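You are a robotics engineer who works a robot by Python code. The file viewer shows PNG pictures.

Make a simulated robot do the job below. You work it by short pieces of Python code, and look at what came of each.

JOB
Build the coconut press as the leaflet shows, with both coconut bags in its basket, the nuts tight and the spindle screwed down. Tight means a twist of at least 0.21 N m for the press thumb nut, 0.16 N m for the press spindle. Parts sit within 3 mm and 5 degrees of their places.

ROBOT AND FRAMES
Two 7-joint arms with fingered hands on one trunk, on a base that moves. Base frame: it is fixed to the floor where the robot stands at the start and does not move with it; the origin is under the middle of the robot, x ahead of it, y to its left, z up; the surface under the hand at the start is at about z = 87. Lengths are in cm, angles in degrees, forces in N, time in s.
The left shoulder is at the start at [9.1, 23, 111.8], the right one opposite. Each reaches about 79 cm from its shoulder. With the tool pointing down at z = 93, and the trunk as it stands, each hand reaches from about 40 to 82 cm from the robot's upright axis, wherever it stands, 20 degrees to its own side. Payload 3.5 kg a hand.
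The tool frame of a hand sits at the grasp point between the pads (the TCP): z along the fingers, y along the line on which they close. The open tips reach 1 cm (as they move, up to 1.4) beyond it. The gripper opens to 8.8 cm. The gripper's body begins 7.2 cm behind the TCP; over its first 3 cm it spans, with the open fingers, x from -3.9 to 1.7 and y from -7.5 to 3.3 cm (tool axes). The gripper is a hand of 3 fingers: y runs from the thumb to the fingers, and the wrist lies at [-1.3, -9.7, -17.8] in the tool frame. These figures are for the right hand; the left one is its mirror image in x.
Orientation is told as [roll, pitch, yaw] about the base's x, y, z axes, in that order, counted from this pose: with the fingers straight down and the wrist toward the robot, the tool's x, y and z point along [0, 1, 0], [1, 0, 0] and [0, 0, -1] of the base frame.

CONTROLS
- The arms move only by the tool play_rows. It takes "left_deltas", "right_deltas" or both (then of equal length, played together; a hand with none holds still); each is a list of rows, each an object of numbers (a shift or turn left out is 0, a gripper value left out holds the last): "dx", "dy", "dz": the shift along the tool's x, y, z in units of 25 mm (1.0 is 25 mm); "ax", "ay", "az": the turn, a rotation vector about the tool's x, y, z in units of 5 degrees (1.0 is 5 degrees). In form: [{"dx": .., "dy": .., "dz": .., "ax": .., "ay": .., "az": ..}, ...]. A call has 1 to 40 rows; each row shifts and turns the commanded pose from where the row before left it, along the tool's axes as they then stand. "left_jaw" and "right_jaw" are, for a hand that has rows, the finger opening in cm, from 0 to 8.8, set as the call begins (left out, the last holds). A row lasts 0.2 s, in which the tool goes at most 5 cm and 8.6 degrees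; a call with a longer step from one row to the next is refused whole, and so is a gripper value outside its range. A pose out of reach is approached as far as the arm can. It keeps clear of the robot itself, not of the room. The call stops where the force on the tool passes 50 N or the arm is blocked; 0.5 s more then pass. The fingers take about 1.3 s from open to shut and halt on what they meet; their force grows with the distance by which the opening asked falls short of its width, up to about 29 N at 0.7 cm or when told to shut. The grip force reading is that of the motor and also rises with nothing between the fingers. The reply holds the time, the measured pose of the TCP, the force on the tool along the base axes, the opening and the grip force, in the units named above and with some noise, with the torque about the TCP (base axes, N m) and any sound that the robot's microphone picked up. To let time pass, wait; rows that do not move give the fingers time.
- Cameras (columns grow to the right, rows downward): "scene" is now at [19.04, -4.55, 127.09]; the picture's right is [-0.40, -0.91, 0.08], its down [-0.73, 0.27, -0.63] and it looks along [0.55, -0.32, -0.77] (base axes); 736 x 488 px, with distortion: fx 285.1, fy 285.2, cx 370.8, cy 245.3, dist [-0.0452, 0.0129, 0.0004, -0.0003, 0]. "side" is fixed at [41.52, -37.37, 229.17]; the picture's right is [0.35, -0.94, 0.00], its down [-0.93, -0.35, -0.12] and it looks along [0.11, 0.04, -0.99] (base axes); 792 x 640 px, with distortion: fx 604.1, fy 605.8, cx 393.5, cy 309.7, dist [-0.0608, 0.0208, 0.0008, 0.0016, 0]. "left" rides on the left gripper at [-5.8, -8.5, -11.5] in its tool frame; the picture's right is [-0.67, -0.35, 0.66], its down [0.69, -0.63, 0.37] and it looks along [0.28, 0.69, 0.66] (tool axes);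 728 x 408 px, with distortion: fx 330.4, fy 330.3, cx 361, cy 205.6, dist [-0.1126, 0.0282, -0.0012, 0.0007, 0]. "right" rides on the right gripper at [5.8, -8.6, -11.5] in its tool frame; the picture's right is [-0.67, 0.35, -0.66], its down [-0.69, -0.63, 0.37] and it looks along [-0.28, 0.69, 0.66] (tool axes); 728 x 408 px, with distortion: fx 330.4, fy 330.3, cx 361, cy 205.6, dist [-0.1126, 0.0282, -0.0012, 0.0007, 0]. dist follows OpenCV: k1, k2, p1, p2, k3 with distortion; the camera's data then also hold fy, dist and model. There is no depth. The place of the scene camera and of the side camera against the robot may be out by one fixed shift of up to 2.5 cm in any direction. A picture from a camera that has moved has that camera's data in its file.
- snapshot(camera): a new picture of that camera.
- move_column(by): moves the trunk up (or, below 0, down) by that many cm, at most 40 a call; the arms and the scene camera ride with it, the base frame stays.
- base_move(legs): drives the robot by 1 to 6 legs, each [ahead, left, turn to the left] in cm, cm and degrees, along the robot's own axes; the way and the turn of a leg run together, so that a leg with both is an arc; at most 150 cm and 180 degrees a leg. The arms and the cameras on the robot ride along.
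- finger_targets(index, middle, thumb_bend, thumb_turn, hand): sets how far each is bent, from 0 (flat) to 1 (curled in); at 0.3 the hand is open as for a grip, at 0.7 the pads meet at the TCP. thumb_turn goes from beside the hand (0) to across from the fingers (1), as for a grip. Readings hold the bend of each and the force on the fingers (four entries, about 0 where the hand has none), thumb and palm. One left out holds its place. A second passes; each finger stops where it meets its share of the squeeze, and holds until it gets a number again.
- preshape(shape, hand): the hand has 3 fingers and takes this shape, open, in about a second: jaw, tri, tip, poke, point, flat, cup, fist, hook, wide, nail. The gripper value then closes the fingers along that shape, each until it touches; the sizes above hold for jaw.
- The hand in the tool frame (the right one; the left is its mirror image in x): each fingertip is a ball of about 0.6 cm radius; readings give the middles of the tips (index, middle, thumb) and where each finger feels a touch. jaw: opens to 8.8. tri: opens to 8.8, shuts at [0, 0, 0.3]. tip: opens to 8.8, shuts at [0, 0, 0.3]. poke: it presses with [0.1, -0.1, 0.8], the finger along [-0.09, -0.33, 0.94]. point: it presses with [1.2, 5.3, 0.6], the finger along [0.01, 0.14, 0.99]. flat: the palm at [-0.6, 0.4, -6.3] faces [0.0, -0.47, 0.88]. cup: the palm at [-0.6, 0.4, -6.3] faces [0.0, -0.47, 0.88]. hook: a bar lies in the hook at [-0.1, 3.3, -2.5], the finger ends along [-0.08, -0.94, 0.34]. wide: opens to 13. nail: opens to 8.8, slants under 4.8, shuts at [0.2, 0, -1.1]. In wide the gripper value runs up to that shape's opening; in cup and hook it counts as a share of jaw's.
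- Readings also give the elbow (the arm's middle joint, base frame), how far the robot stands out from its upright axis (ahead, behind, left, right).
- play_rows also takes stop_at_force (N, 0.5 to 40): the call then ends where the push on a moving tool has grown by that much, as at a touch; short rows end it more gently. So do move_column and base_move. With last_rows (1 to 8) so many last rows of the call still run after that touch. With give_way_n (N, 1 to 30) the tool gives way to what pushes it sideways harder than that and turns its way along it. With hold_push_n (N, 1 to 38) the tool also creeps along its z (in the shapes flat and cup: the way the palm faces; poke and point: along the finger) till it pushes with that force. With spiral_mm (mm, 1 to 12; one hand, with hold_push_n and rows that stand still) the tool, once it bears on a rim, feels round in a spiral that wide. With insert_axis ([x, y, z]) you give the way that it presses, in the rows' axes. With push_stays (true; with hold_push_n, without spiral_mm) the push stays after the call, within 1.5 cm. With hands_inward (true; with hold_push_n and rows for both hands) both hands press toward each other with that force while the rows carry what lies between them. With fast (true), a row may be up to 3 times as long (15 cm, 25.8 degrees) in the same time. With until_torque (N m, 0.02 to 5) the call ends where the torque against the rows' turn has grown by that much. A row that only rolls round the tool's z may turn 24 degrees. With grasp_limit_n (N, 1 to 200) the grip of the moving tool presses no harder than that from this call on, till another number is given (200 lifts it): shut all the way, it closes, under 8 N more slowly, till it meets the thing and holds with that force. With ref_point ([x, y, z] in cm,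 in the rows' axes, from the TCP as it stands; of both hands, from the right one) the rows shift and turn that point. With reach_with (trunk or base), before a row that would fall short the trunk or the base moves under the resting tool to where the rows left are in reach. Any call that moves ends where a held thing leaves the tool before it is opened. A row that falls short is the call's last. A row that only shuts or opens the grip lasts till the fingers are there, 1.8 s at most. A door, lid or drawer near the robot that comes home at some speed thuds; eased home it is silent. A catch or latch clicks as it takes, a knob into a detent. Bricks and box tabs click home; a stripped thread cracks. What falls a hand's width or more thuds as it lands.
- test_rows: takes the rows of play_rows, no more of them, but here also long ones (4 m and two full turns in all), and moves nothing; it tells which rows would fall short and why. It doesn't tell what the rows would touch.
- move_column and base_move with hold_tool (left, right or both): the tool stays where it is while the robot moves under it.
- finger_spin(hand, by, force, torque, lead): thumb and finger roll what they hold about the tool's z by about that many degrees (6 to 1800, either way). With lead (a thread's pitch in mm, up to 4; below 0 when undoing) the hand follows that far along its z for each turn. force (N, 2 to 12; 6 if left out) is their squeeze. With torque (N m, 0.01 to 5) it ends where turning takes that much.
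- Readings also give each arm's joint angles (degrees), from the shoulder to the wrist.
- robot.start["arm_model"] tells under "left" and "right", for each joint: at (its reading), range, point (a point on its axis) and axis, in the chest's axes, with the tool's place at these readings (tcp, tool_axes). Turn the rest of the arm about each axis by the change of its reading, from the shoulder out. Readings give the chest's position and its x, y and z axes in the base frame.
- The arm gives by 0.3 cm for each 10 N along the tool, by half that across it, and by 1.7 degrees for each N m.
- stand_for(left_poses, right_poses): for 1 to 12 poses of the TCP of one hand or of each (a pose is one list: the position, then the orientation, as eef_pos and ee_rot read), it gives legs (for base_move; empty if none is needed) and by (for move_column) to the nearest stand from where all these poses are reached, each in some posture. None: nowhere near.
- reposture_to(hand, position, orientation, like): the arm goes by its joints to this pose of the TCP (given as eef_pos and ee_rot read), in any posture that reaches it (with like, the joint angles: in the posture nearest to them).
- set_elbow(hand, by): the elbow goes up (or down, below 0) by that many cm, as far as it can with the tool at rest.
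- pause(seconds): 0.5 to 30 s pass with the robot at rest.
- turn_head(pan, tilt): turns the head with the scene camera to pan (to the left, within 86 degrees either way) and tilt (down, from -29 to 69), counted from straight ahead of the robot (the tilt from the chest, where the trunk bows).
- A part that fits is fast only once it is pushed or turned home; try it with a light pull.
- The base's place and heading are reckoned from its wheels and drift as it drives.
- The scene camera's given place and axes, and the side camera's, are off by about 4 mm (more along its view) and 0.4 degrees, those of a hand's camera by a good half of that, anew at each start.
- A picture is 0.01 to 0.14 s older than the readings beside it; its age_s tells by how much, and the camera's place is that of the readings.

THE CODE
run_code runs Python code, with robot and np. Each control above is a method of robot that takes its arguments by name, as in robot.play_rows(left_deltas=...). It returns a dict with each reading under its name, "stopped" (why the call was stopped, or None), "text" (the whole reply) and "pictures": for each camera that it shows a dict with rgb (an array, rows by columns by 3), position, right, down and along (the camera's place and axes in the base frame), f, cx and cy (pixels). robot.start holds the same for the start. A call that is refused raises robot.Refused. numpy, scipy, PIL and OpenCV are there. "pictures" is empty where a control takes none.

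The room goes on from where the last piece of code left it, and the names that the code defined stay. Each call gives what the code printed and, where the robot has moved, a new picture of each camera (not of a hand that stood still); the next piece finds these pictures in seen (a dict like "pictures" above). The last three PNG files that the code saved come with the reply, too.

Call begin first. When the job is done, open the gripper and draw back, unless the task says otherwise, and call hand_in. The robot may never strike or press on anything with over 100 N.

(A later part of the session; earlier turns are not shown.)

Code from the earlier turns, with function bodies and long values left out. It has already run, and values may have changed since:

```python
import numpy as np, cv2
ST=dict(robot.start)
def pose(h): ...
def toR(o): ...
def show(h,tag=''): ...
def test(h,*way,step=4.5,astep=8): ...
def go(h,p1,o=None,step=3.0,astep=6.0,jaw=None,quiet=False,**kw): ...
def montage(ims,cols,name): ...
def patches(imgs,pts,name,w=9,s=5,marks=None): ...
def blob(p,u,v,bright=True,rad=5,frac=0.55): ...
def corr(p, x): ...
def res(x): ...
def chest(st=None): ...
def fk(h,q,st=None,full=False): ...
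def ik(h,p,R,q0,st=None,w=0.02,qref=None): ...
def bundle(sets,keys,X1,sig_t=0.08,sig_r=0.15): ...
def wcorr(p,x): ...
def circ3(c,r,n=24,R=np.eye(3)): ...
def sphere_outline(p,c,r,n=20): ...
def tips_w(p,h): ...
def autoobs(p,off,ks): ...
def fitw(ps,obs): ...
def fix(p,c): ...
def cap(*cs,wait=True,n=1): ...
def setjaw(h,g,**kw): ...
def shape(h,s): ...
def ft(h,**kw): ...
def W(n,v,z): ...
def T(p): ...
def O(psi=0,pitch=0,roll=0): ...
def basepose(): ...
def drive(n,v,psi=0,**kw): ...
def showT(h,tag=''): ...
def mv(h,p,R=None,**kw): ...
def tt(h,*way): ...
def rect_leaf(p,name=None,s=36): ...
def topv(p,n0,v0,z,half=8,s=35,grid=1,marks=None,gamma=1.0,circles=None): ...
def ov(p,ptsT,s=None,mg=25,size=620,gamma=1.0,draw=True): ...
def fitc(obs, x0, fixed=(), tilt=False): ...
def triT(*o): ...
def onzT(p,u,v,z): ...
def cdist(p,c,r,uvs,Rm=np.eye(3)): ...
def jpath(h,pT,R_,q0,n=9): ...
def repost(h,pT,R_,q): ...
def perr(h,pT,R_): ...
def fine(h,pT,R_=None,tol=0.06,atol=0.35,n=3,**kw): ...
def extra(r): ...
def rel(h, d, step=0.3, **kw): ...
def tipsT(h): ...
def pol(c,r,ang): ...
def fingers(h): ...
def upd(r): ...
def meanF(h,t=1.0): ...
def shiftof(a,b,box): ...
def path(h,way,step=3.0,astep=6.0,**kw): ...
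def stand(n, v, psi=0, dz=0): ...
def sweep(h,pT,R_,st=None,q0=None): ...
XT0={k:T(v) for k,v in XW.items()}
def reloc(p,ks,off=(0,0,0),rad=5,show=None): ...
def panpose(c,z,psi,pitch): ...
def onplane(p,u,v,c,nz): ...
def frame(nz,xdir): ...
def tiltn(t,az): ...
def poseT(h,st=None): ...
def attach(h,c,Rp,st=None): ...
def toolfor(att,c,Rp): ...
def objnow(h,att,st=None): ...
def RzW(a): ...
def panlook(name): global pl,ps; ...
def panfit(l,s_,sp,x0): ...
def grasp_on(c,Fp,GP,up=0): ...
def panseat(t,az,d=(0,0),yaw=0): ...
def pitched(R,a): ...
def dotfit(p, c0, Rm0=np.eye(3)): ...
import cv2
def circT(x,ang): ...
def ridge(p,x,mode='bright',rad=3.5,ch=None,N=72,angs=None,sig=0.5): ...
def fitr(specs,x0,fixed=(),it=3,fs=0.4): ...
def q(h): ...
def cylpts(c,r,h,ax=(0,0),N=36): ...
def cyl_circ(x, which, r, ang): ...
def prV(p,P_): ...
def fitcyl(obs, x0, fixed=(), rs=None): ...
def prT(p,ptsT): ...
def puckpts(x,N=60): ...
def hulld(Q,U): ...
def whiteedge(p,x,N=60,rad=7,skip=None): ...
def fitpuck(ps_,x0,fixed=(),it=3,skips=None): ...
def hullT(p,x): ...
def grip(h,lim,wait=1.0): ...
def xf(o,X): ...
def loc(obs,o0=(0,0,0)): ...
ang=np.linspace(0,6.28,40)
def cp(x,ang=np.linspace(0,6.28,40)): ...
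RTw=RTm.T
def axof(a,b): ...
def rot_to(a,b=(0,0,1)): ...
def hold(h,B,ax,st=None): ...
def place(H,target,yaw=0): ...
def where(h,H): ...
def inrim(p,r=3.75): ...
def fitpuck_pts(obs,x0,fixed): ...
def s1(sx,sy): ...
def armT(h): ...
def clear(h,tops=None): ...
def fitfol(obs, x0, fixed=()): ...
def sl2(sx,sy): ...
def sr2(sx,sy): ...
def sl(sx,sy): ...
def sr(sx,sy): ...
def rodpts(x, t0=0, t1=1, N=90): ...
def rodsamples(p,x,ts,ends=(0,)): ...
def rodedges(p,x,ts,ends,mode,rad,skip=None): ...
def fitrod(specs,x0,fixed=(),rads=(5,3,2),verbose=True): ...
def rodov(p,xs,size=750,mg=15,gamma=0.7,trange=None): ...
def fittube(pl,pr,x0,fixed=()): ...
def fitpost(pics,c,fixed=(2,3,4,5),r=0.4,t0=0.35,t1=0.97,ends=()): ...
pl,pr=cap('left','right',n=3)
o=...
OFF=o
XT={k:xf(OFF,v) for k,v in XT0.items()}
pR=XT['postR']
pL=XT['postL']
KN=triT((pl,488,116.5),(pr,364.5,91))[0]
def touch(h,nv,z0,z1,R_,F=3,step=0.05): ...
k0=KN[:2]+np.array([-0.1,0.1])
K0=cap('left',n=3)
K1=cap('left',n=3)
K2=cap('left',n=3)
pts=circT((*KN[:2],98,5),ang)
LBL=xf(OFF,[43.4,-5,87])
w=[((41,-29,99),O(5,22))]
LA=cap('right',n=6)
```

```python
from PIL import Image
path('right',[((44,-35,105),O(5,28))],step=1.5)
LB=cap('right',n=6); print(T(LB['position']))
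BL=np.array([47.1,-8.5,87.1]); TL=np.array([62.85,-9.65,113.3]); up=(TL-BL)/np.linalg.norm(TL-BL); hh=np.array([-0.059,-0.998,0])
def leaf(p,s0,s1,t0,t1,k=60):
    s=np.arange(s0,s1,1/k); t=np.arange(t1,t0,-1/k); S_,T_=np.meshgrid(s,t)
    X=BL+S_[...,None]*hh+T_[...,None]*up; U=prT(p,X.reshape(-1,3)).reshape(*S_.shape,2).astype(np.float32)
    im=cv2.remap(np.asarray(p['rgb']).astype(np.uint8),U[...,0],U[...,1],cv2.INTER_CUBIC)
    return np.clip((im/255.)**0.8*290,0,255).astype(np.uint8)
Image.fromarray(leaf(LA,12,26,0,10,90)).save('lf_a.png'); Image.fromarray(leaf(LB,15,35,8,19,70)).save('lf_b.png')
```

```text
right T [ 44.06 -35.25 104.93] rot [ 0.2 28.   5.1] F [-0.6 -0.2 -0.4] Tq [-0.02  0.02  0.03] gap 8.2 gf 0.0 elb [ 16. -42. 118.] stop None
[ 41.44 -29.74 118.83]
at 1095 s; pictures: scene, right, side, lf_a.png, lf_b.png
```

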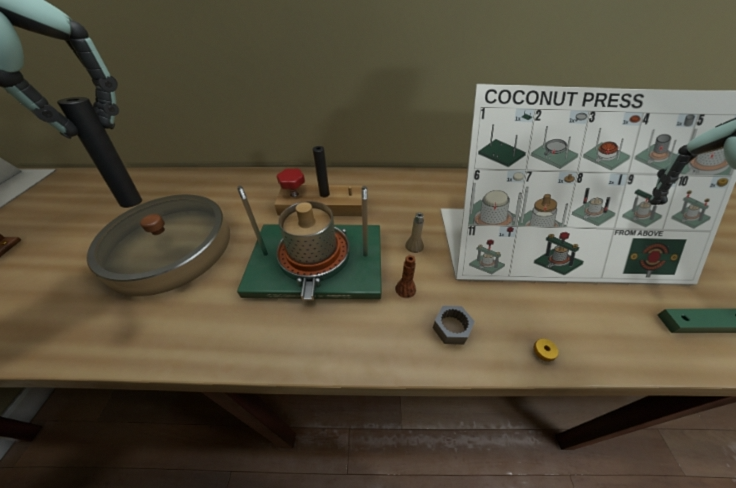

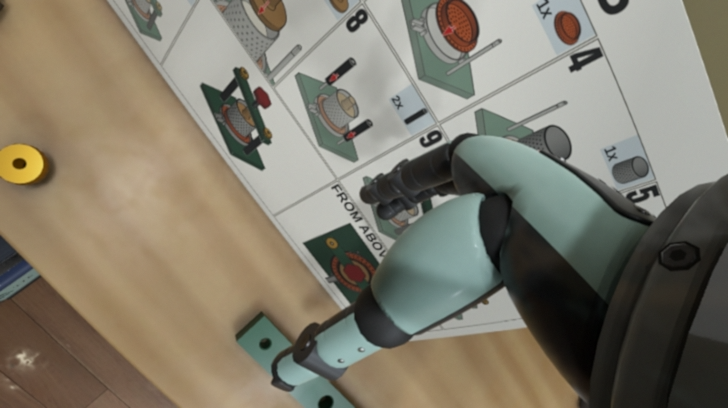

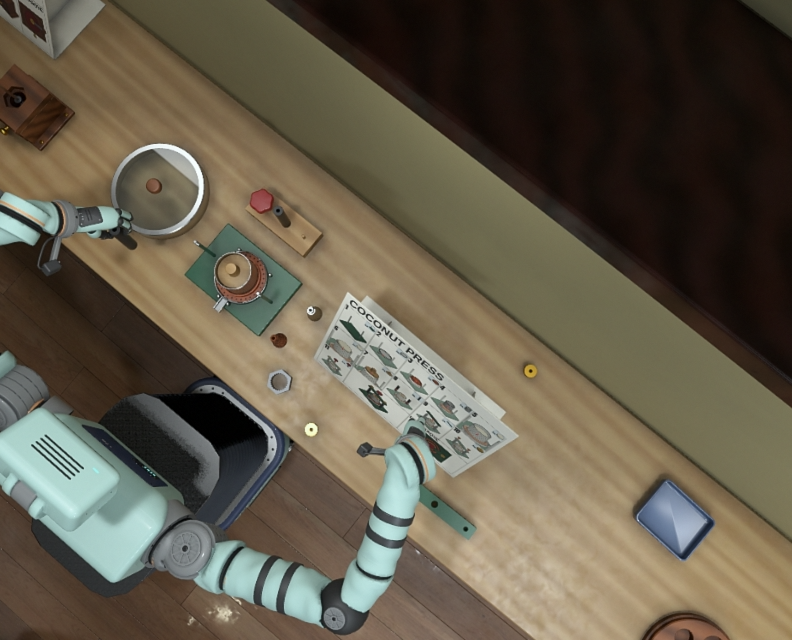

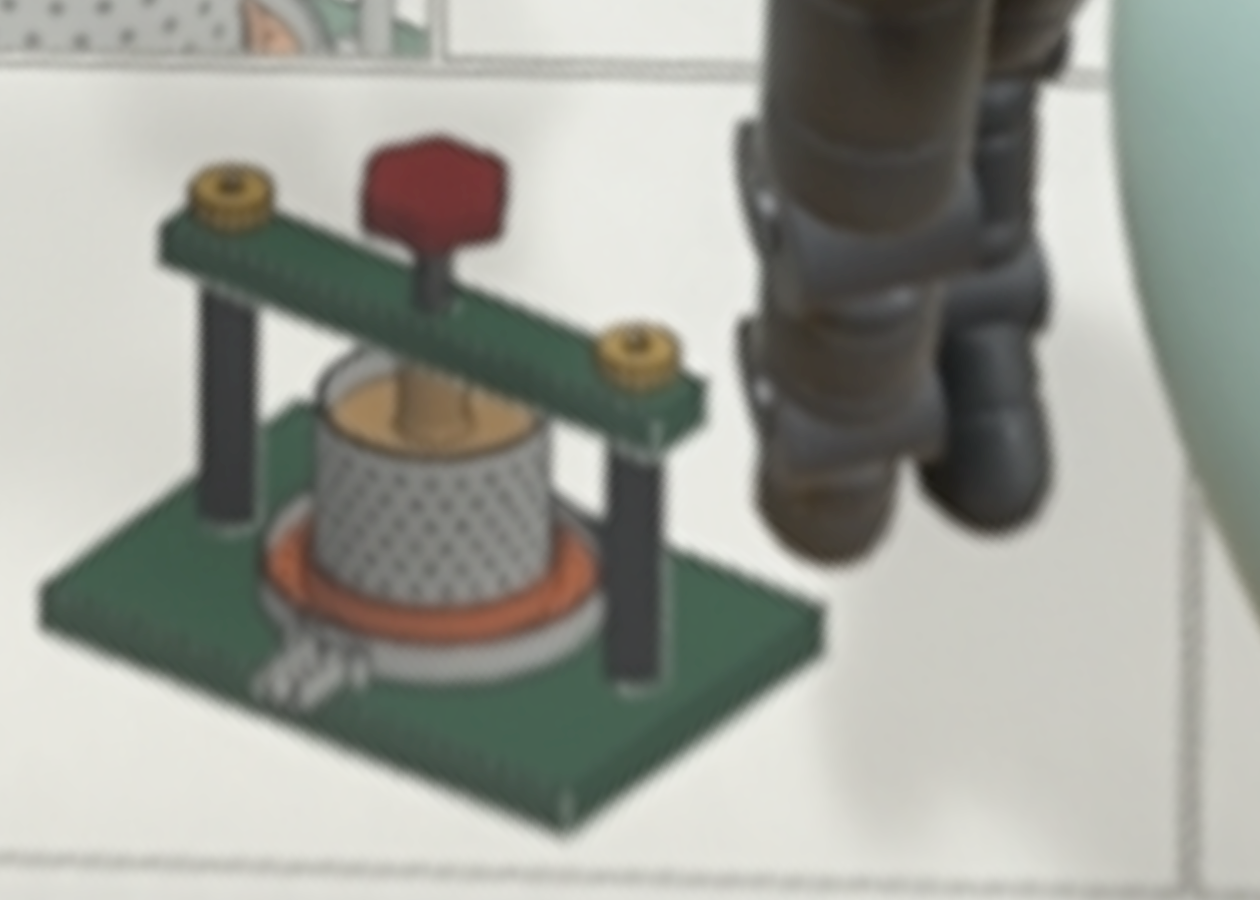

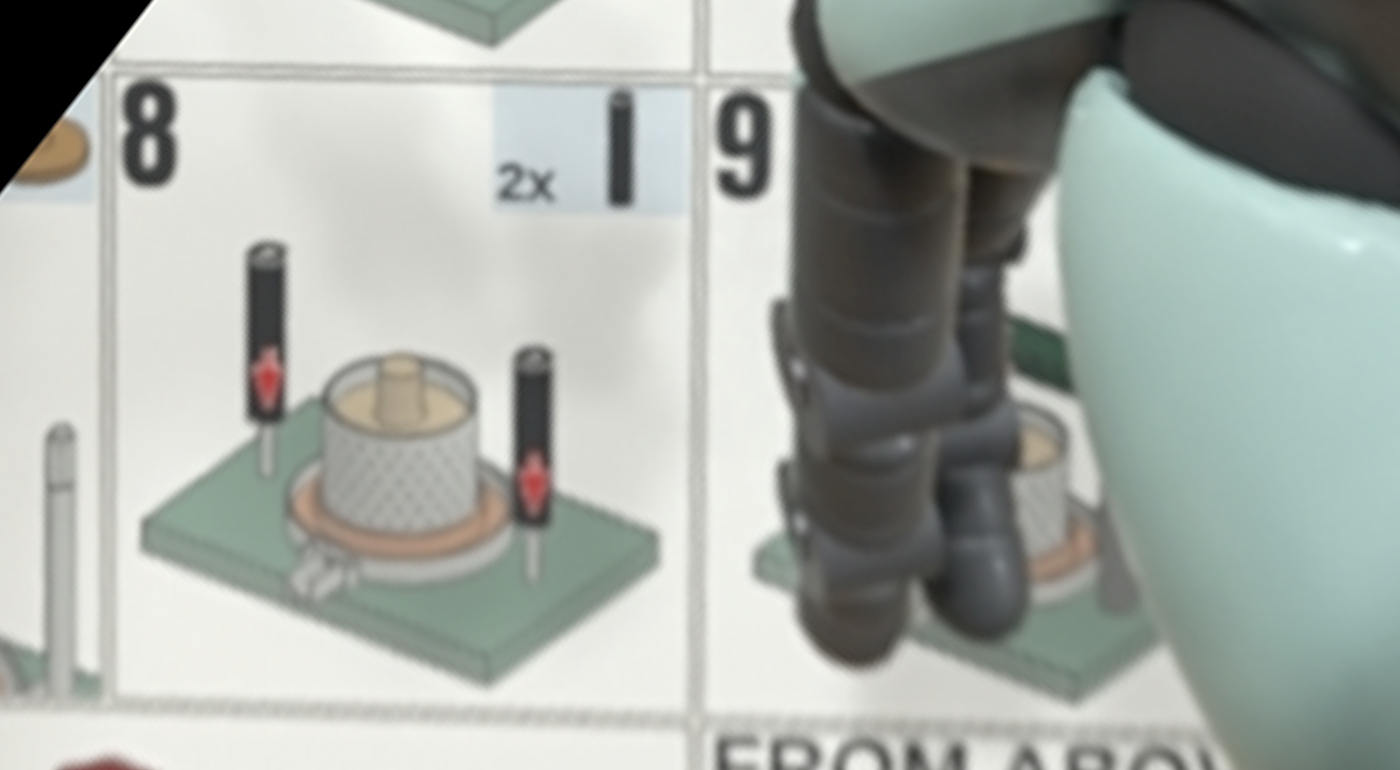

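```python
path('right',[((38,-28,108),O(5,10)),((40,0,110),O(0,0)),((45.3,9.0,106),O(0))],step=2.5)
setjaw('right',0,grasp_limit_n=8)
path('right',[((45.3,9.0,91.5),O(0))],step=1.0,stop_at_force=5)
touch('right',(45.3,9.0),90.7,89.2,O(0))
path('right',[((45.2,9.0,106),O(0))],step=1.5)
path('right',[((pR[0]-0.55,pR[1]-0.5,106),O(0))],step=1.5)
print(tipsT('right'))
```

```text
right T [ 45.44   9.04 106.04] rot [-0.2  0.2 -0.1] F [-0.1  0.1  0.2] Tq [-0.02 -0.04 -0.05] gap 8.2 gf 0.1 elb [ 33. -21. 123.] stop None
 right T [45.41  9.06 91.41] rot [ 0.2  0.3 -0.1] F [ 0.6  0.3 -0.9] Tq [ 0.01 -0.03  0.04] gap 0.0 gf 7.8 elb [ 35. -21. 113.] stop None
 right T [45.2   8.88 90.73] rot [0.2 0.  0.4] F [0.2 0.1 0.4] Tq [0.01 0.01 0.  ] gap 0.0 gf 7.9 elb [ 35. -21. 113.] stop None
  >> stopped in row 15 (right hand): the force on the tool changed by as much as was asked; the commanded pose now lies on the row's line, as far along as the tool got
 right T [45.42  9.09 90.16] rot [0.4 0.  0.4] F [0.4 0.6 2.5] Tq [-0.01 -0.04  0.02] gap 0.0 gf 8.1 elb [ 35. -21. 112.] stop stopped in row 15 (right hand): the force on the tool changed by as much as was asked; the commanded pose now lies on the row's line, as far along as the tool got
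TOUCH True tcp z 90.16 Fz [-0.41  0.6   1.1 ] tip bottom 89.28
 right T [ 44.85   8.78 105.84] rot [-0.1  0.1  0. ] F [0.1 0.3 0.7] Tq [ 0.05 -0.   -0.01] gap 0.0 gf 8.1 elb [ 33. -21. 122.] stop None
 right T [ 51.55   6.46 106.1 ] rot [-0.1  0.2 -0. ] F [ 0.2 -0.   0.2] Tq [ 0.01 -0.03  0.  ] gap 0.0 gf 7.9 elb [ 34. -22. 120.] stop None
[[ 52.14   6.96 105.82]
 [ 51.69   5.62 105.86]
 [ 51.47   6.48 105.9 ]]
at 1124 s; pictures: scene, right, side
```

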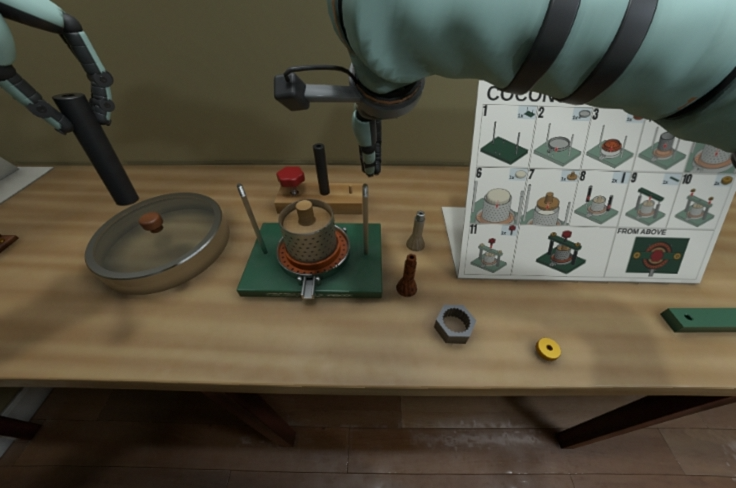

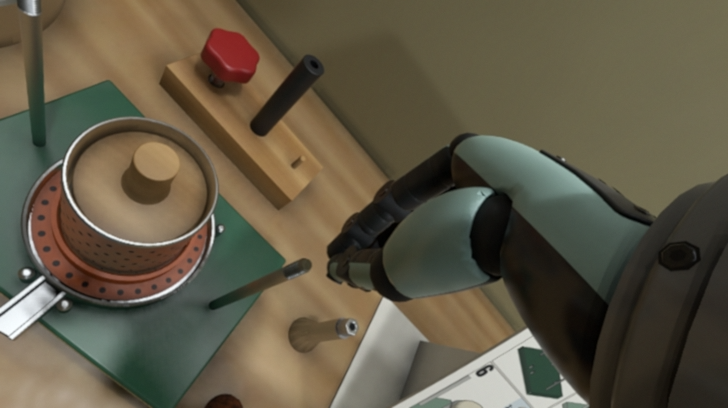

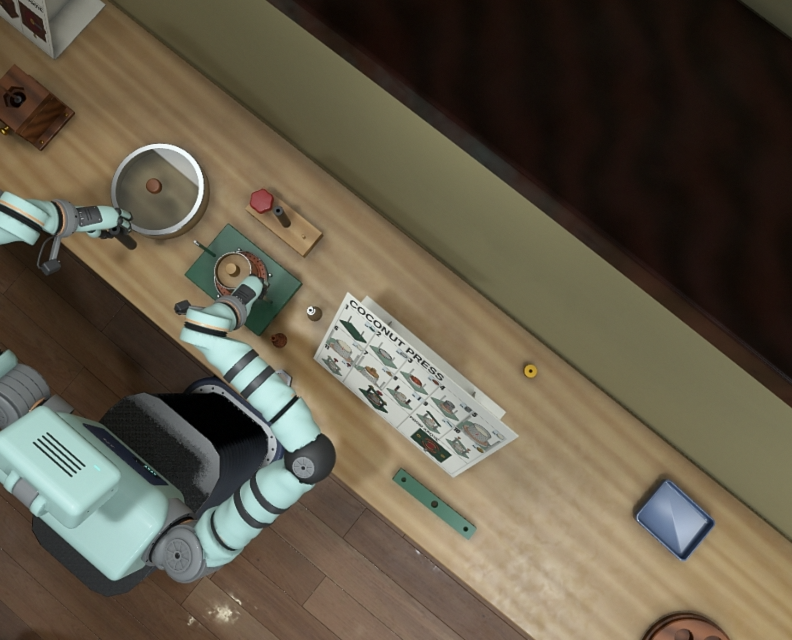

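```python
d=np.array([pR[0],pR[1]])-tipsT('right')[0,:2]; p,_=poseT('right')
touch('right',p[:2]+d,104.9,103.2,O(0))
rel('right',(0,0,3),step=0.5)
ZP=89.22
PM=(pR+pL)/2
# camera in the symmetry plane, in front
def tcp_for_cam(h,cam,R_):
    Rt=RTw.T@R_; off=np.array([5.8,-8.6,-11.5]) if h=='right' else np.array([-5.8,-8.5,-11.5]); return np.array(cam)-Rt@off
Ra=O(15,-8); a=tcp_for_cam('right',(PM[0]-10,PM[1]+0.6,120),Ra); print(a,tt('right',(a,Ra)))
path('right',[(a,Ra)],step=1.5); VA=cap('right',n=4); print(T(VA['position']))
Rb=O(60,-12); b=tcp_for_cam('right',(PM[0]-0.6,PM[1]-9,122),Rb); print(b,tt('right',(b,Rb)))
pts=circT((*PM[:2],94,10),ang)
montage([ov(VA,pts,size=900,draw=False)],1,'c_1.png')
```

```text
right T [ 51.2    6.36 104.78] rot [ 0.2 -0.3 -0.1] F [-0.2 -0.4  0.1] Tq [-0.02  0.02  0.  ] gap 0.0 gf 7.7 elb [ 34. -23. 119.] stop None
  >> stopped in row 14 (right hand): the force on the tool changed by as much as was asked; the commanded pose now lies on the row's line, as far along as the tool got
 right T [ 51.13   6.52 104.34] rot [ 0.2 -0.3 -0.1] F [-0.5 -1.1  1.3] Tq [-0.01 -0.    0.03] gap 0.0 gf 7.6 elb [ 34. -23. 119.] stop stopped in row 14 (right hand): the force on the tool changed by as much as was asked; the commanded pose now lies on the row's line, as far along as the tool got
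TOUCH True tcp z 104.34 Fz [-1.26  0.01  2.4 ] tip bottom 103.46
 right T [ 51.27   6.57 107.31] rot [ 0.1 -0.3 -0.1] F [-0.2 -0.6 -0.3] Tq [0.01 0.03 0.  ] gap 0.0 gf 8.0 elb [ 33. -22. 121.] stop None
[ 53.66  13.37 109.81] every row is in reach
 right T [ 53.73  13.35 109.74] rot [-0.  -7.5 14.7] F [-1.  -0.8 -0.3] Tq [-0.04  0.01 -0.02] gap 0.0 gf 7.7 elb [ 35. -18. 119.] stop None
[ 42.66  16.31 119.84]
[ 62.21  13.21 112.54] every row is in reach
at 1133 s; pictures: scene, right, side, c_1.png
```

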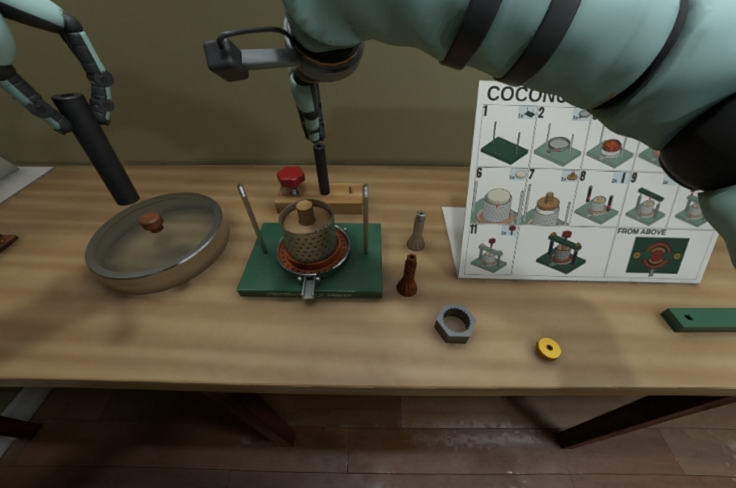

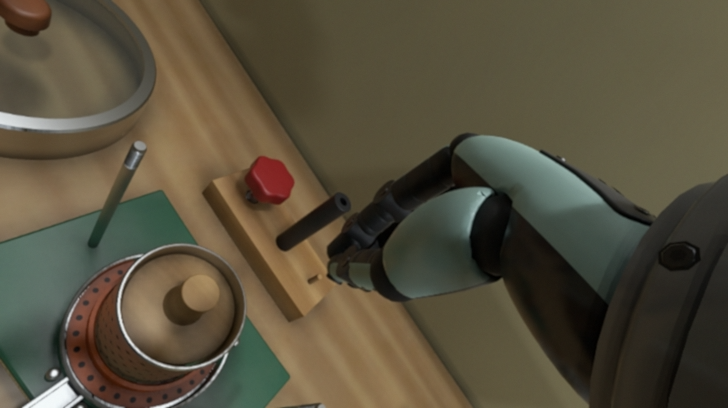

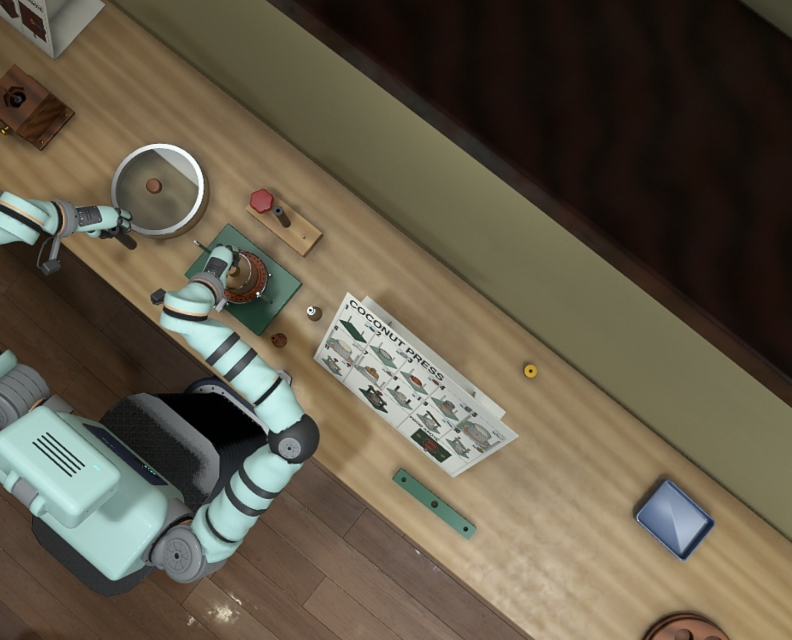

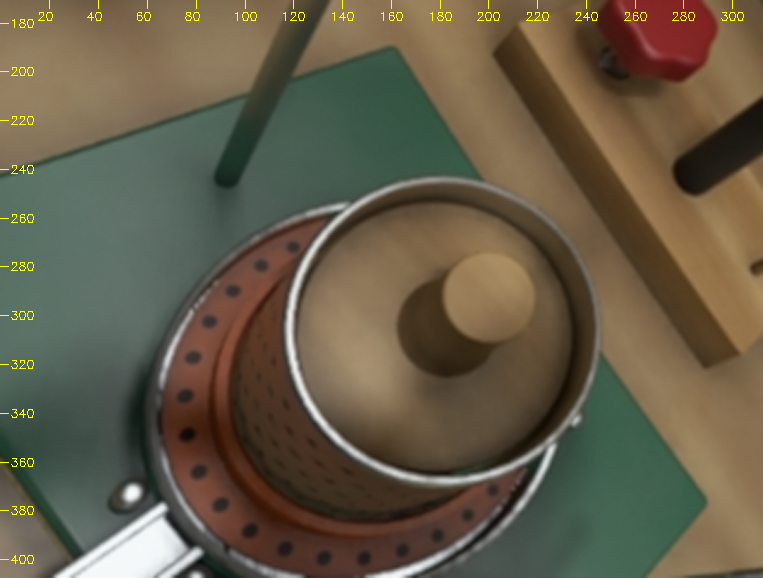

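```python
ZP=89.0
def camrel(h,pic):
    p,R=pose(h); return dict(pic=pic,pos=R.T@(np.array(pic['position'])-p),right=R.T@np.array(pic['right']),down=R.T@np.array(pic['down']),along=R.T@np.array(pic['along']))
CR={'right':camrel('right',VA),'left':camrel('left',cap('left'))}
def vcam(h,pT,R_):
    c=CR[h]; d=dict(c['pic']); d['position']=W(*pT)+R_@c['pos']
    for k in ('right','down','along'): d[k]=R_@c[k]
    return d
def freeview(h,U):
    u=U[:,0] if h=='right' else 728-U[:,0]; v=U[:,1]
    m=np.minimum(np.minimum(u-5,v-5),403-v); lim=np.where(v<120,720,np.where(v<200,440-(v-120)*1.3,np.where(v<300,315,330)))
    return np.minimum(m,lim-u).min()
def findview(h,cam,pts,psis,pits,rolls=(0,)):
    out=[]
    for ps_ in psis:
        for pi_ in pits:
            for ro in rolls:
                R_=O(ps_,pi_,ro); a=tcp_for_cam(h,cam,R_); out.append((round(float(freeview(h,prT(vcam(h,a,R_),pts)))),ps_,pi_,ro,np.round(a,1)))
    out.sort(key=lambda x:-x[0]); return out
K=[pR,pL,(*pR[:2],89),(*pL[:2],89)]+list(circT((*PM[:2],97.4,4.2),ang[::5]))+list(circT((*PM[:2],90.8,6.2),ang[::5]))
for cam in [(PM[0]-12,PM[1]+0.7,124),(PM[0]-0.6,PM[1]-10,126),(PM[0],PM[1],127)]:
    print(cam,findview('right',cam,K,range(-30,91,10),range(-35,16,5))[:4])
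```

```text
(np.float64(40.38622138944086), np.float64(16.457135534163907), 124) [(30, 0, -5, 0, array([ 50. ,  10.7, 113.3])), (28, -10, -5, 0, array([ 48.8,   9.1, 113.3])), (23, -30, 10, 0, array([ 43.1,   8.2, 111.2])), (22, -20, 0, 0, array([ 46.5,   8.1, 112.5]))]
(np.float64(51.78622138944086), np.float64(5.757135534163908), 126) [(80, 80, 5, 0, array([ 58.8,  12.2, 113.8])), (77, 70, 5, 0, array([ 59.8,  10.9, 113.8])), (72, 70, 10, 0, array([ 59.5,   9.9, 113.2])), (66, 90, 5, 0, array([ 57.6,  13.3, 113.8]))]
(np.float64(52.38622138944086), np.float64(15.757135534163908), 127) [(30, 0, 15, 0, array([ 57.7,  10. , 113.7])), (19, 10, 15, 0, array([ 58.6,  11. , 113.7])), (5, -10, 15, 0, array([ 56.6,   9.1, 113.7])), (3, 20, 15, 0, array([ 59.4,  12.1, 113.7]))]
at 1134 s; pictures: scene, side
```

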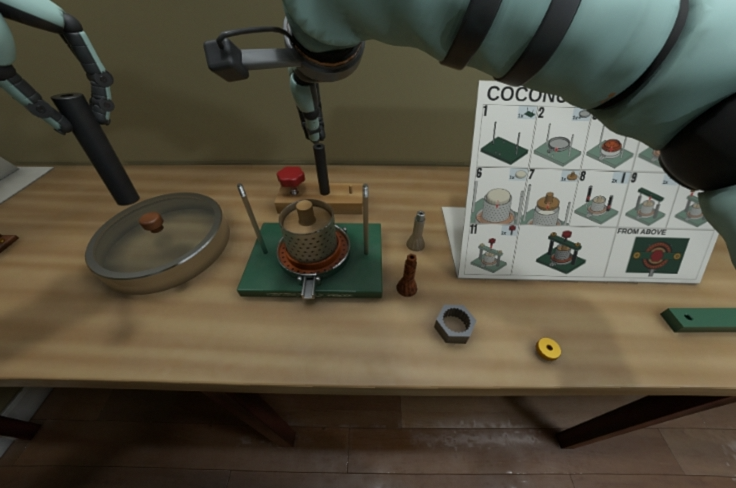

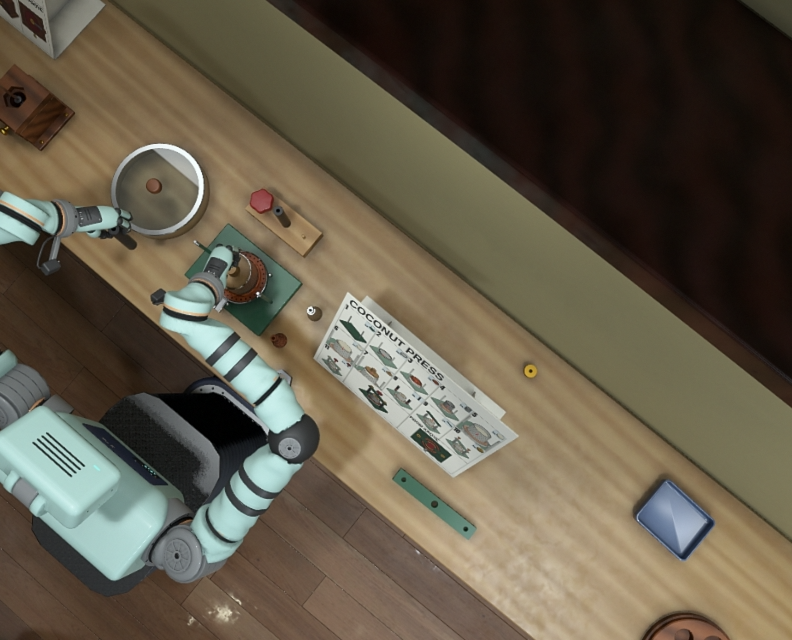

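```python
w=[((57.7,10,113.7),O(0,15))]; print(tt('right',*w)); path('right',w,step=2)
VT=cap('right',n=5); print(T(VT['position']))
a=topv(VT,PM[0],PM[1],103.22,half=10.5,s=34,circles=[(pR[0],pR[1],0.4),(pL[0],pL[1],0.4)])
b=topv(VT,PM[0],PM[1],97.35,half=6,s=59.5,circles=[(PM[0],PM[1],4.07)])
c=topv(VT,PM[0],PM[1],89.0,half=10.5,s=34,circles=[(pR[0],pR[1],0.4),(pL[0],pL[1],0.4)])
d=topv(VT,PM[0],PM[1],90.9,half=7.5,s=47.6,circles=[(PM[0],PM[1],6.1)])
montage([a,b,c,d],2,'c_2.png')
xb=fitr([(VT,dict(mode='bright',N=60,rad=6))],(PM[0],PM[1]+0.2,97.35,4.07),fixed=(2,))
```

```text
every row is in reach
 right T [ 57.67   9.92 113.82] rot [ 0.2 15.   0.3] F [-0.2 -0.7 -0.1] Tq [ 0.03  0.03 -0.02] gap 0.0 gf 8.2 elb [ 33. -10. 123.] stop None
[ 52.35  15.48 126.92]
fit [52.58 16.22 97.35  4.1 ] n [60] med 0.01
at 1136 s; pictures: scene, right, side, c_2.png
```

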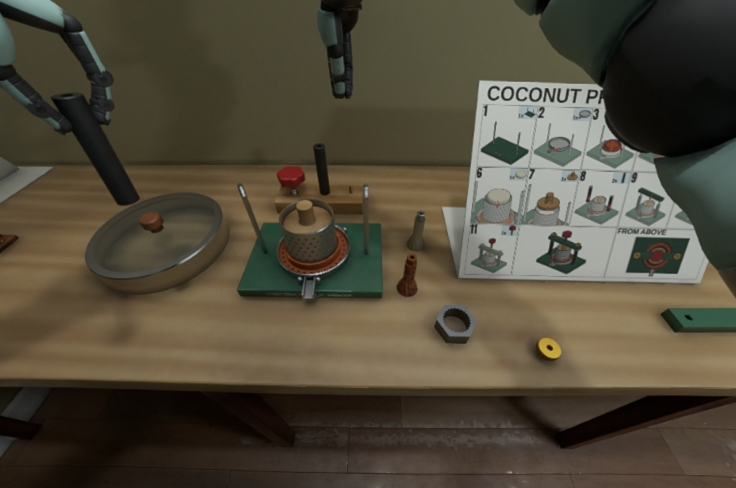

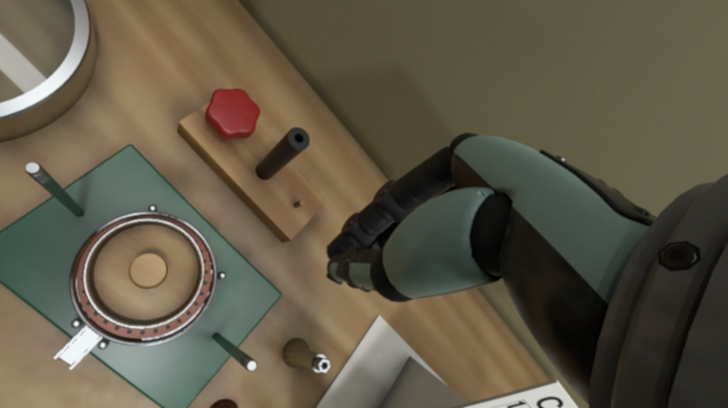

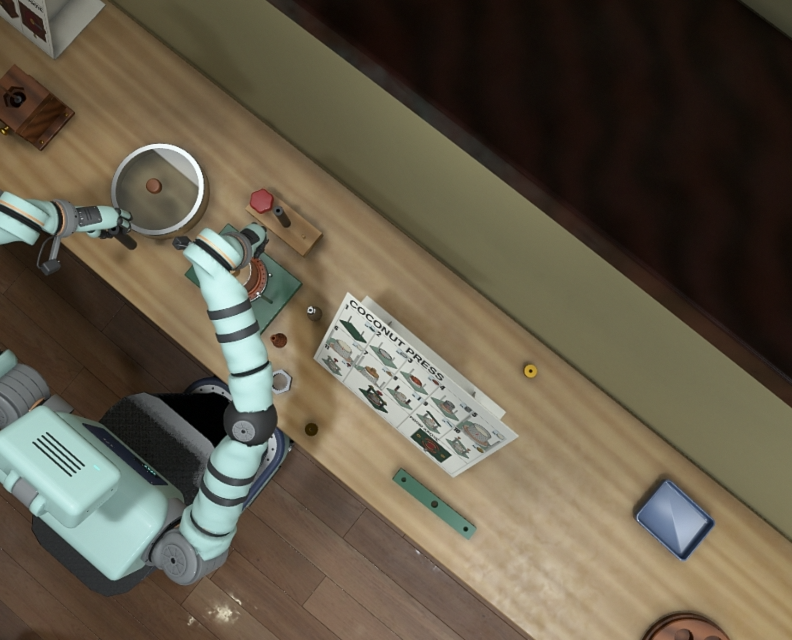

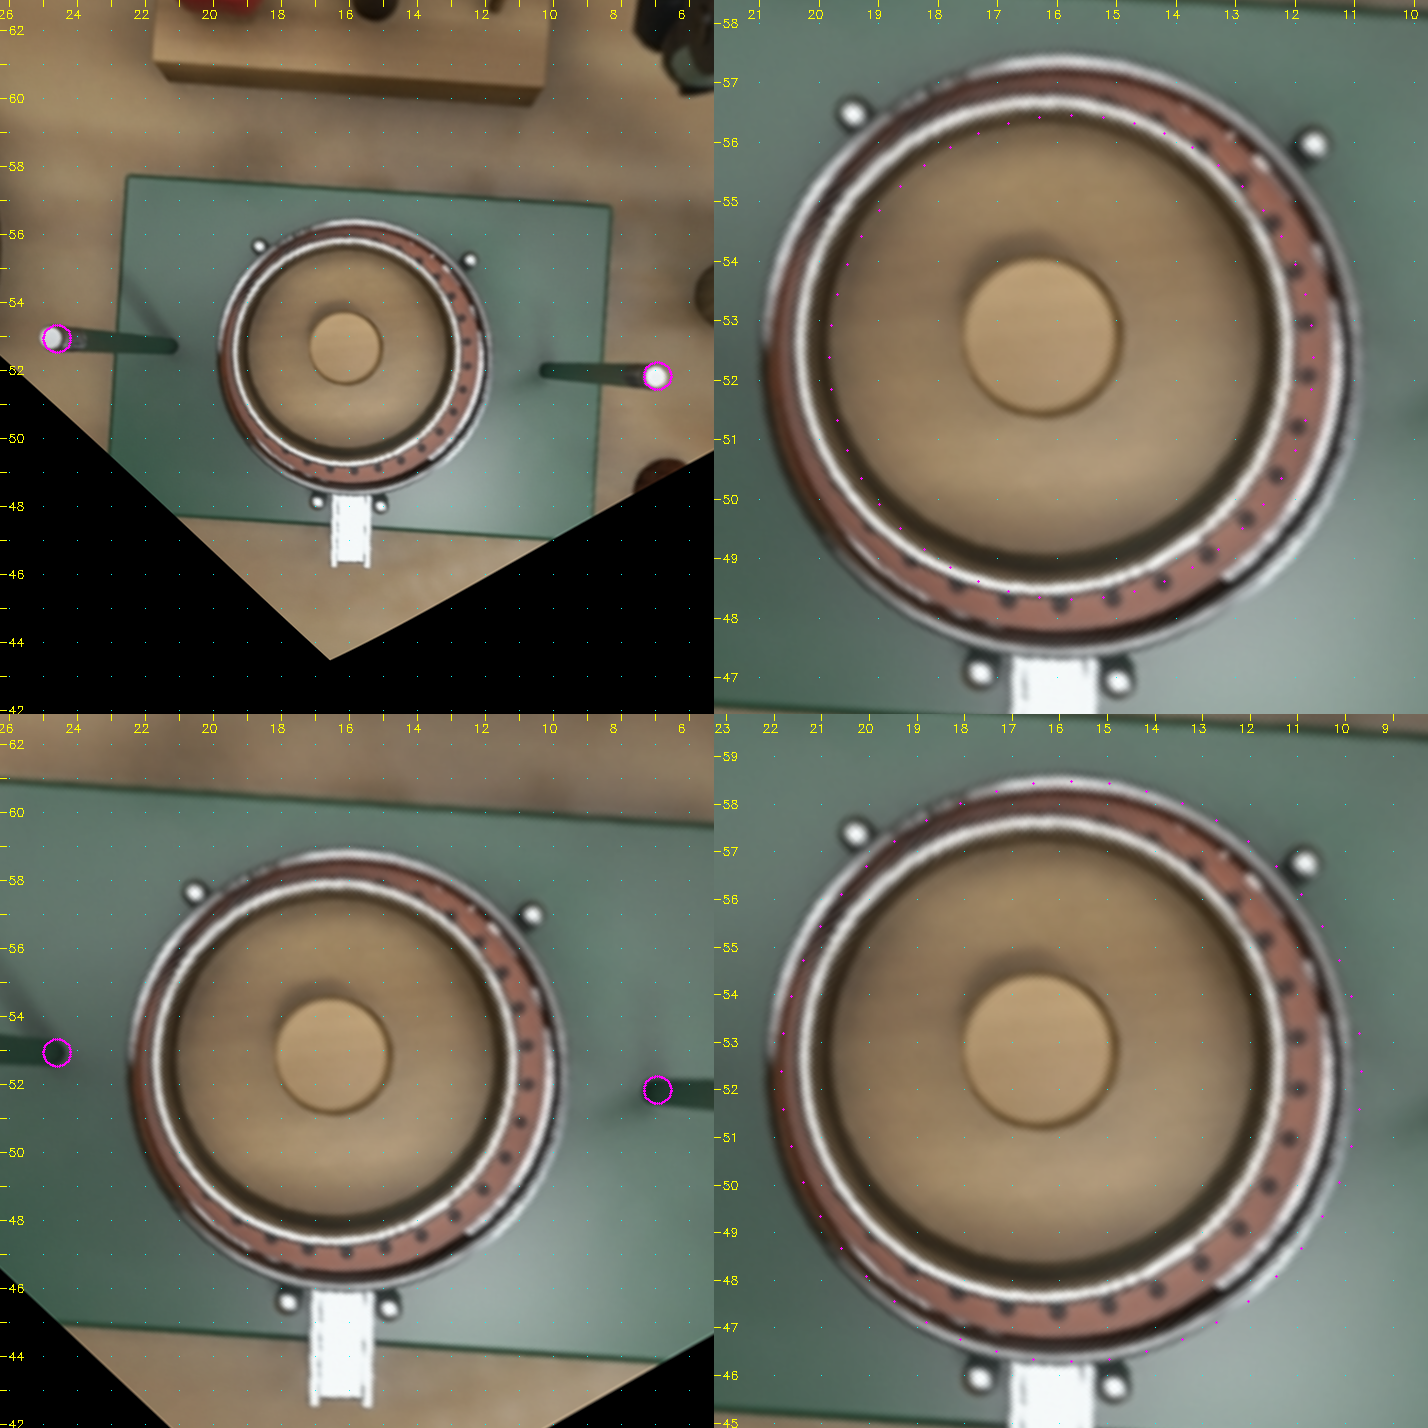

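```python
AX=np.array([52.385,15.83]); BC=np.array([52.58,16.22])
ty=np.array([np.cos(np.radians(40)),np.sin(np.radians(40))]); tx=np.array([-ty[1],ty[0]])
g=BC+0.4*ty+0.2*tx
path('right',[((g[0],g[1],110),O(40))],step=1.5)
shape('right','wide'); setjaw('right',10.8)
print(tt('right',((*g,96.2),O(40))))
fine('right',(*g,101),O(40)); print(tipsT('right')); 
path('right',[((*g,96.4),O(40))],step=0.3,stop_at_force=4)
fine('right',(*g,96.3),O(40)); fingers('right'); print(tipsT('right'))
Z0=cap('left','right',n=3)
pts=circT((*BC,95,9),ang)
montage([ov(Z0[0],pts,size=700,draw=False),ov(Z0[1],pts,size=700,draw=False)],2,'c_3.png')
```

```text
right T [ 52.8   16.56 109.96] rot [-0.2  0.3 40. ] F [ 0.6  0.2 -0.6] Tq [ 0.01  0.01 -0.02] gap 0.0 gf 7.7 elb [ 36. -15. 117.] stop None
every row is in reach
 right T [ 52.66  16.58 100.91] rot [-0.1 -0.1 39.9] F [-0.3  0.4  0.1] Tq [-0.02  0.    0.  ] gap 10.87 gf 0.0 elb [ 36. -17. 111.] stop None
[[ 56.84  20.74 101.3 ]
 [ 57.9   19.76 101.13]
 [ 48.1   12.67 101.29]]
 right T [52.95 16.58 96.26] rot [-0.1 -0.2 40. ] F [0.3 0.1 0.1] Tq [-0.02  0.03  0.  ] gap 10.87 gf 0.1 elb [ 36. -17. 108.] stop None
 right T [52.89 16.67 96.29] rot [ 0.2  0.1 39.8] F [ 0.2  0.3 -0.4] Tq [0. 0. 0.] gap 10.87 gf 0.0 elb [ 36. -17. 108.] stop None
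   gap 10.87 gf 0.0 ff [0.0, 0.0, 0.0, 0.0, 0.0, 0.1] tips [[0.51, 5.88, -0.38], [-0.92, 6.07, -0.21], [-0.07, -6.0, -0.39]] touch None
[[57.08 20.83 96.66]
 [58.14 19.85 96.49]
 [48.32 12.78 96.69]]
at 1150 s; pictures: scene, right, side, c_3.png
```

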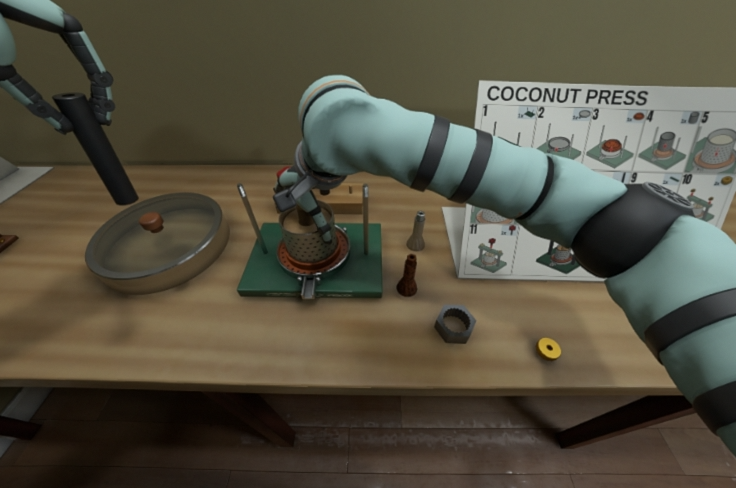

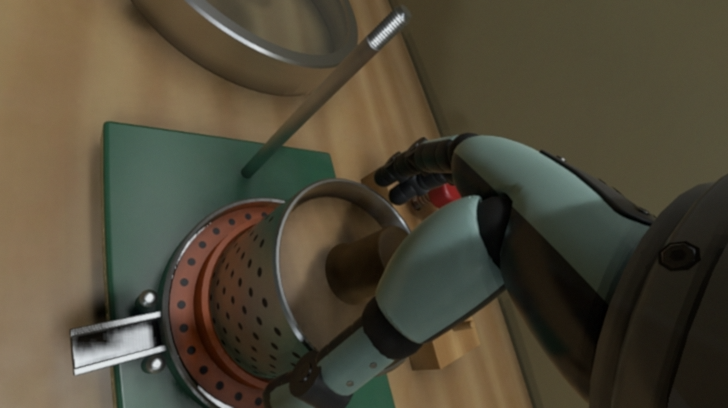

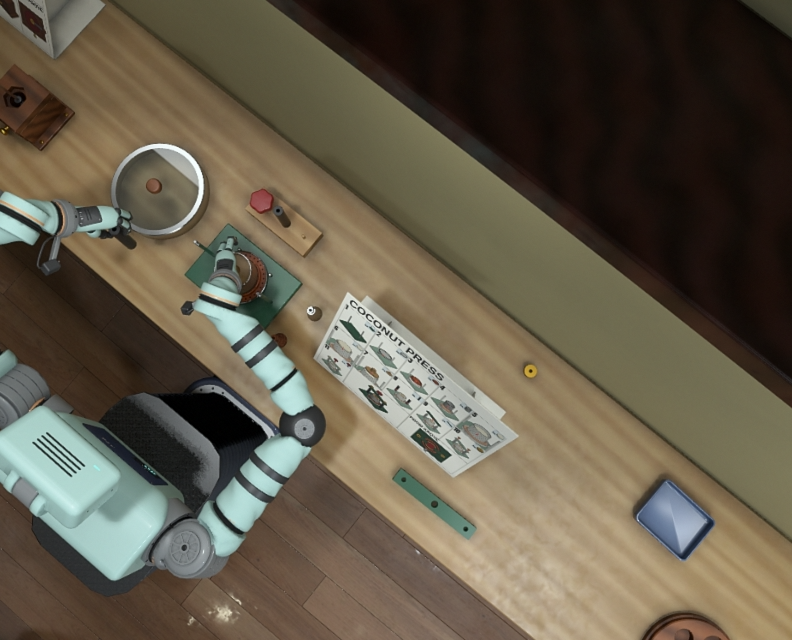

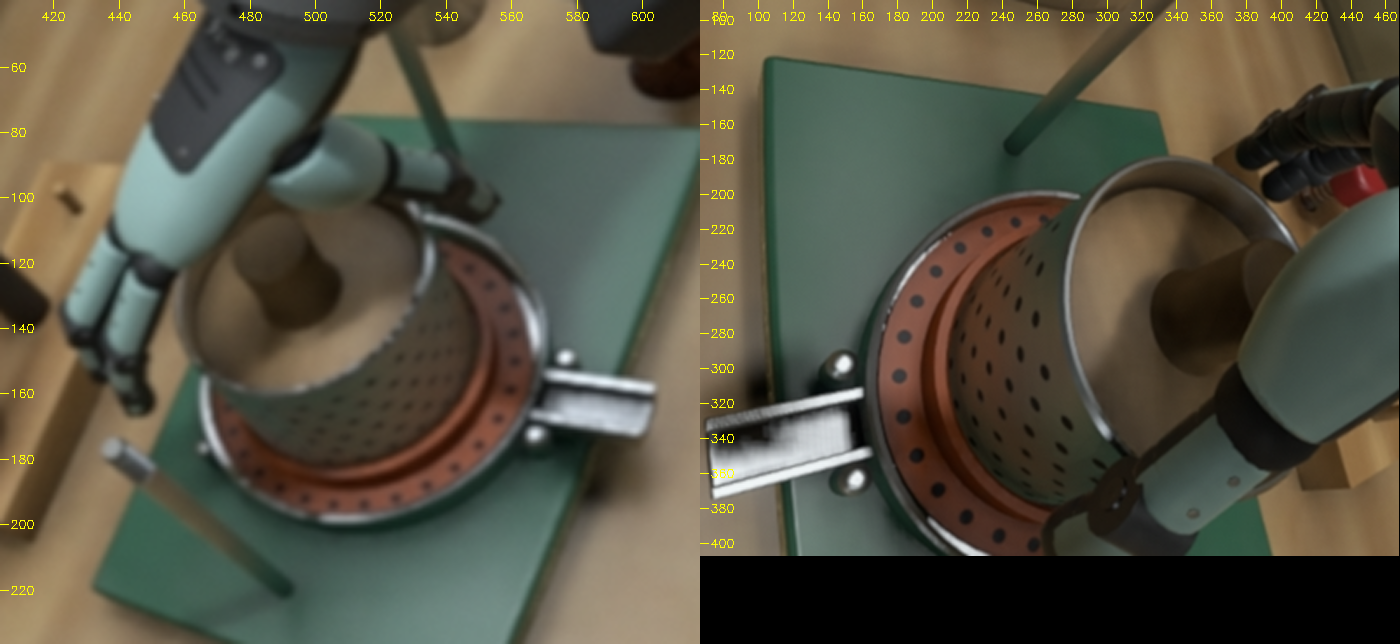

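```python
def rect(p,c,z,half,k=40):
    s=np.arange(-half,half+1e-6,1/k); A,B=np.meshgrid(s,s,indexing='ij')
    U=prT(p,np.stack([c[0]+A,c[1]+B,np.full_like(A,z)],-1).reshape(-1,3)).reshape(*A.shape,2).astype(np.float32)
    return cv2.remap(np.asarray(p['rgb']).astype(np.float32),U[...,0],U[...,1],cv2.INTER_CUBIC,borderMode=cv2.BORDER_REPLICATE)
def track(p0,p1,X,half=0.4,search=0.5,guess=(0,0),k=40):
    a=rect(p0,X[:2],X[2],half,k); b=rect(p1,np.array(X[:2])+guess,X[2],half+search,k)
    m=cv2.matchTemplate(b,a,cv2.TM_CCOEFF_NORMED); i,j=np.unravel_index(np.argmax(m),m.shape)
    return np.array([i,j])/k-search+guess,m[i,j]
ref=Z0[1]
FEAT={'pin':[onzT(ref,148.5,297.5,90.45),onzT(ref,155,363.5,90.45),onzT(ref,247,173,89.0)],
      'str':[onzT(ref,u,v,90.3) for u,v in [(181.5,304),(184,281.5),(191,261.5),(202.5,244.5),(183.5,327.5),(191,350),(203,369.5)]],
      'spout':[onzT(ref,160,314,90.6),onzT(ref,165,348,90.6),onzT(ref,74,333,90.6),onzT(ref,77,371,90.6)]}
def rimfit(p,g): return fitr([(p,dict(mode='bright',angs=np.arange(80,205,5),rad=5))],(g[0],g[1],97.35,4.08),fixed=(2,3),it=3)[:2]
rim0=rimfit(ref,BC)
def state(p,gs=(0,0),gb=(0,0)):
    o={k:[track(ref,p,X,guess=np.array(gs) if k=='str' else np.zeros(2),search=0.4) for X in v] for k,v in FEAT.items()}
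    dp=np.mean([d for d,m in o['pin']],0)
    print('pins',np.round([d for d,m in o['pin']],2).tolist(),'\n strainer',np.round(np.median([d for d,m in o['str']],0)-dp,2),np.round([m for d,m in o['str']],2),'\n spout',np.round([d-dp for d,m in o['spout']],2).tolist())
    r=rimfit(p,rim0+gb+dp)-rim0-dp; print(' rim',np.round(r,2)); return r
grip('right',10)
p1=cap('right',n=3); state(p1)
montage([ov(ref,pts,size=700,draw=False),ov(p1,pts,size=700,draw=False)],2,'c_4.png')
```

```text
fit [52.92 16.32 97.35  4.08] n [24] med 0.19
 right T [52.75 16.54 96.25] rot [ 0.2  0.1 39.8] F [-2.5 -2.2  2.5] Tq [-0.01  0.1  -0.02] gap 7.56 gf 9.7 elb [ 36. -17. 109.] stop None
   gap 7.56 gf 9.7 ff [8.4, 4.4, 0.0, 0.1, 17.0, 0.0] tips [[0.56, 4.69, 0.24], [-1.06, 4.25, 0.27], [0.18, -4.99, 0.14]] touch [[0.57, 3.77, -1.18], [-1.03, 3.86, 0.3], [0.12, -4.47, -1.18]]
pins [[-0.05, -0.08], [-0.05, -0.08], [-0.05, -0.1]] 
 strainer [0.03 0.01] [0.99 0.99 0.99 0.99 0.98 0.98 0.99] 
 spout [[0.03, 0.01], [0.03, 0.01], [0.03, 0.01], [0.03, 0.01]]
fit [52.89 16.23 97.35  4.08] n [23] med 0.19
 rim [ 0.02 -0.01]
at 1153 s; pictures: scene, right, side, c_4.png
```

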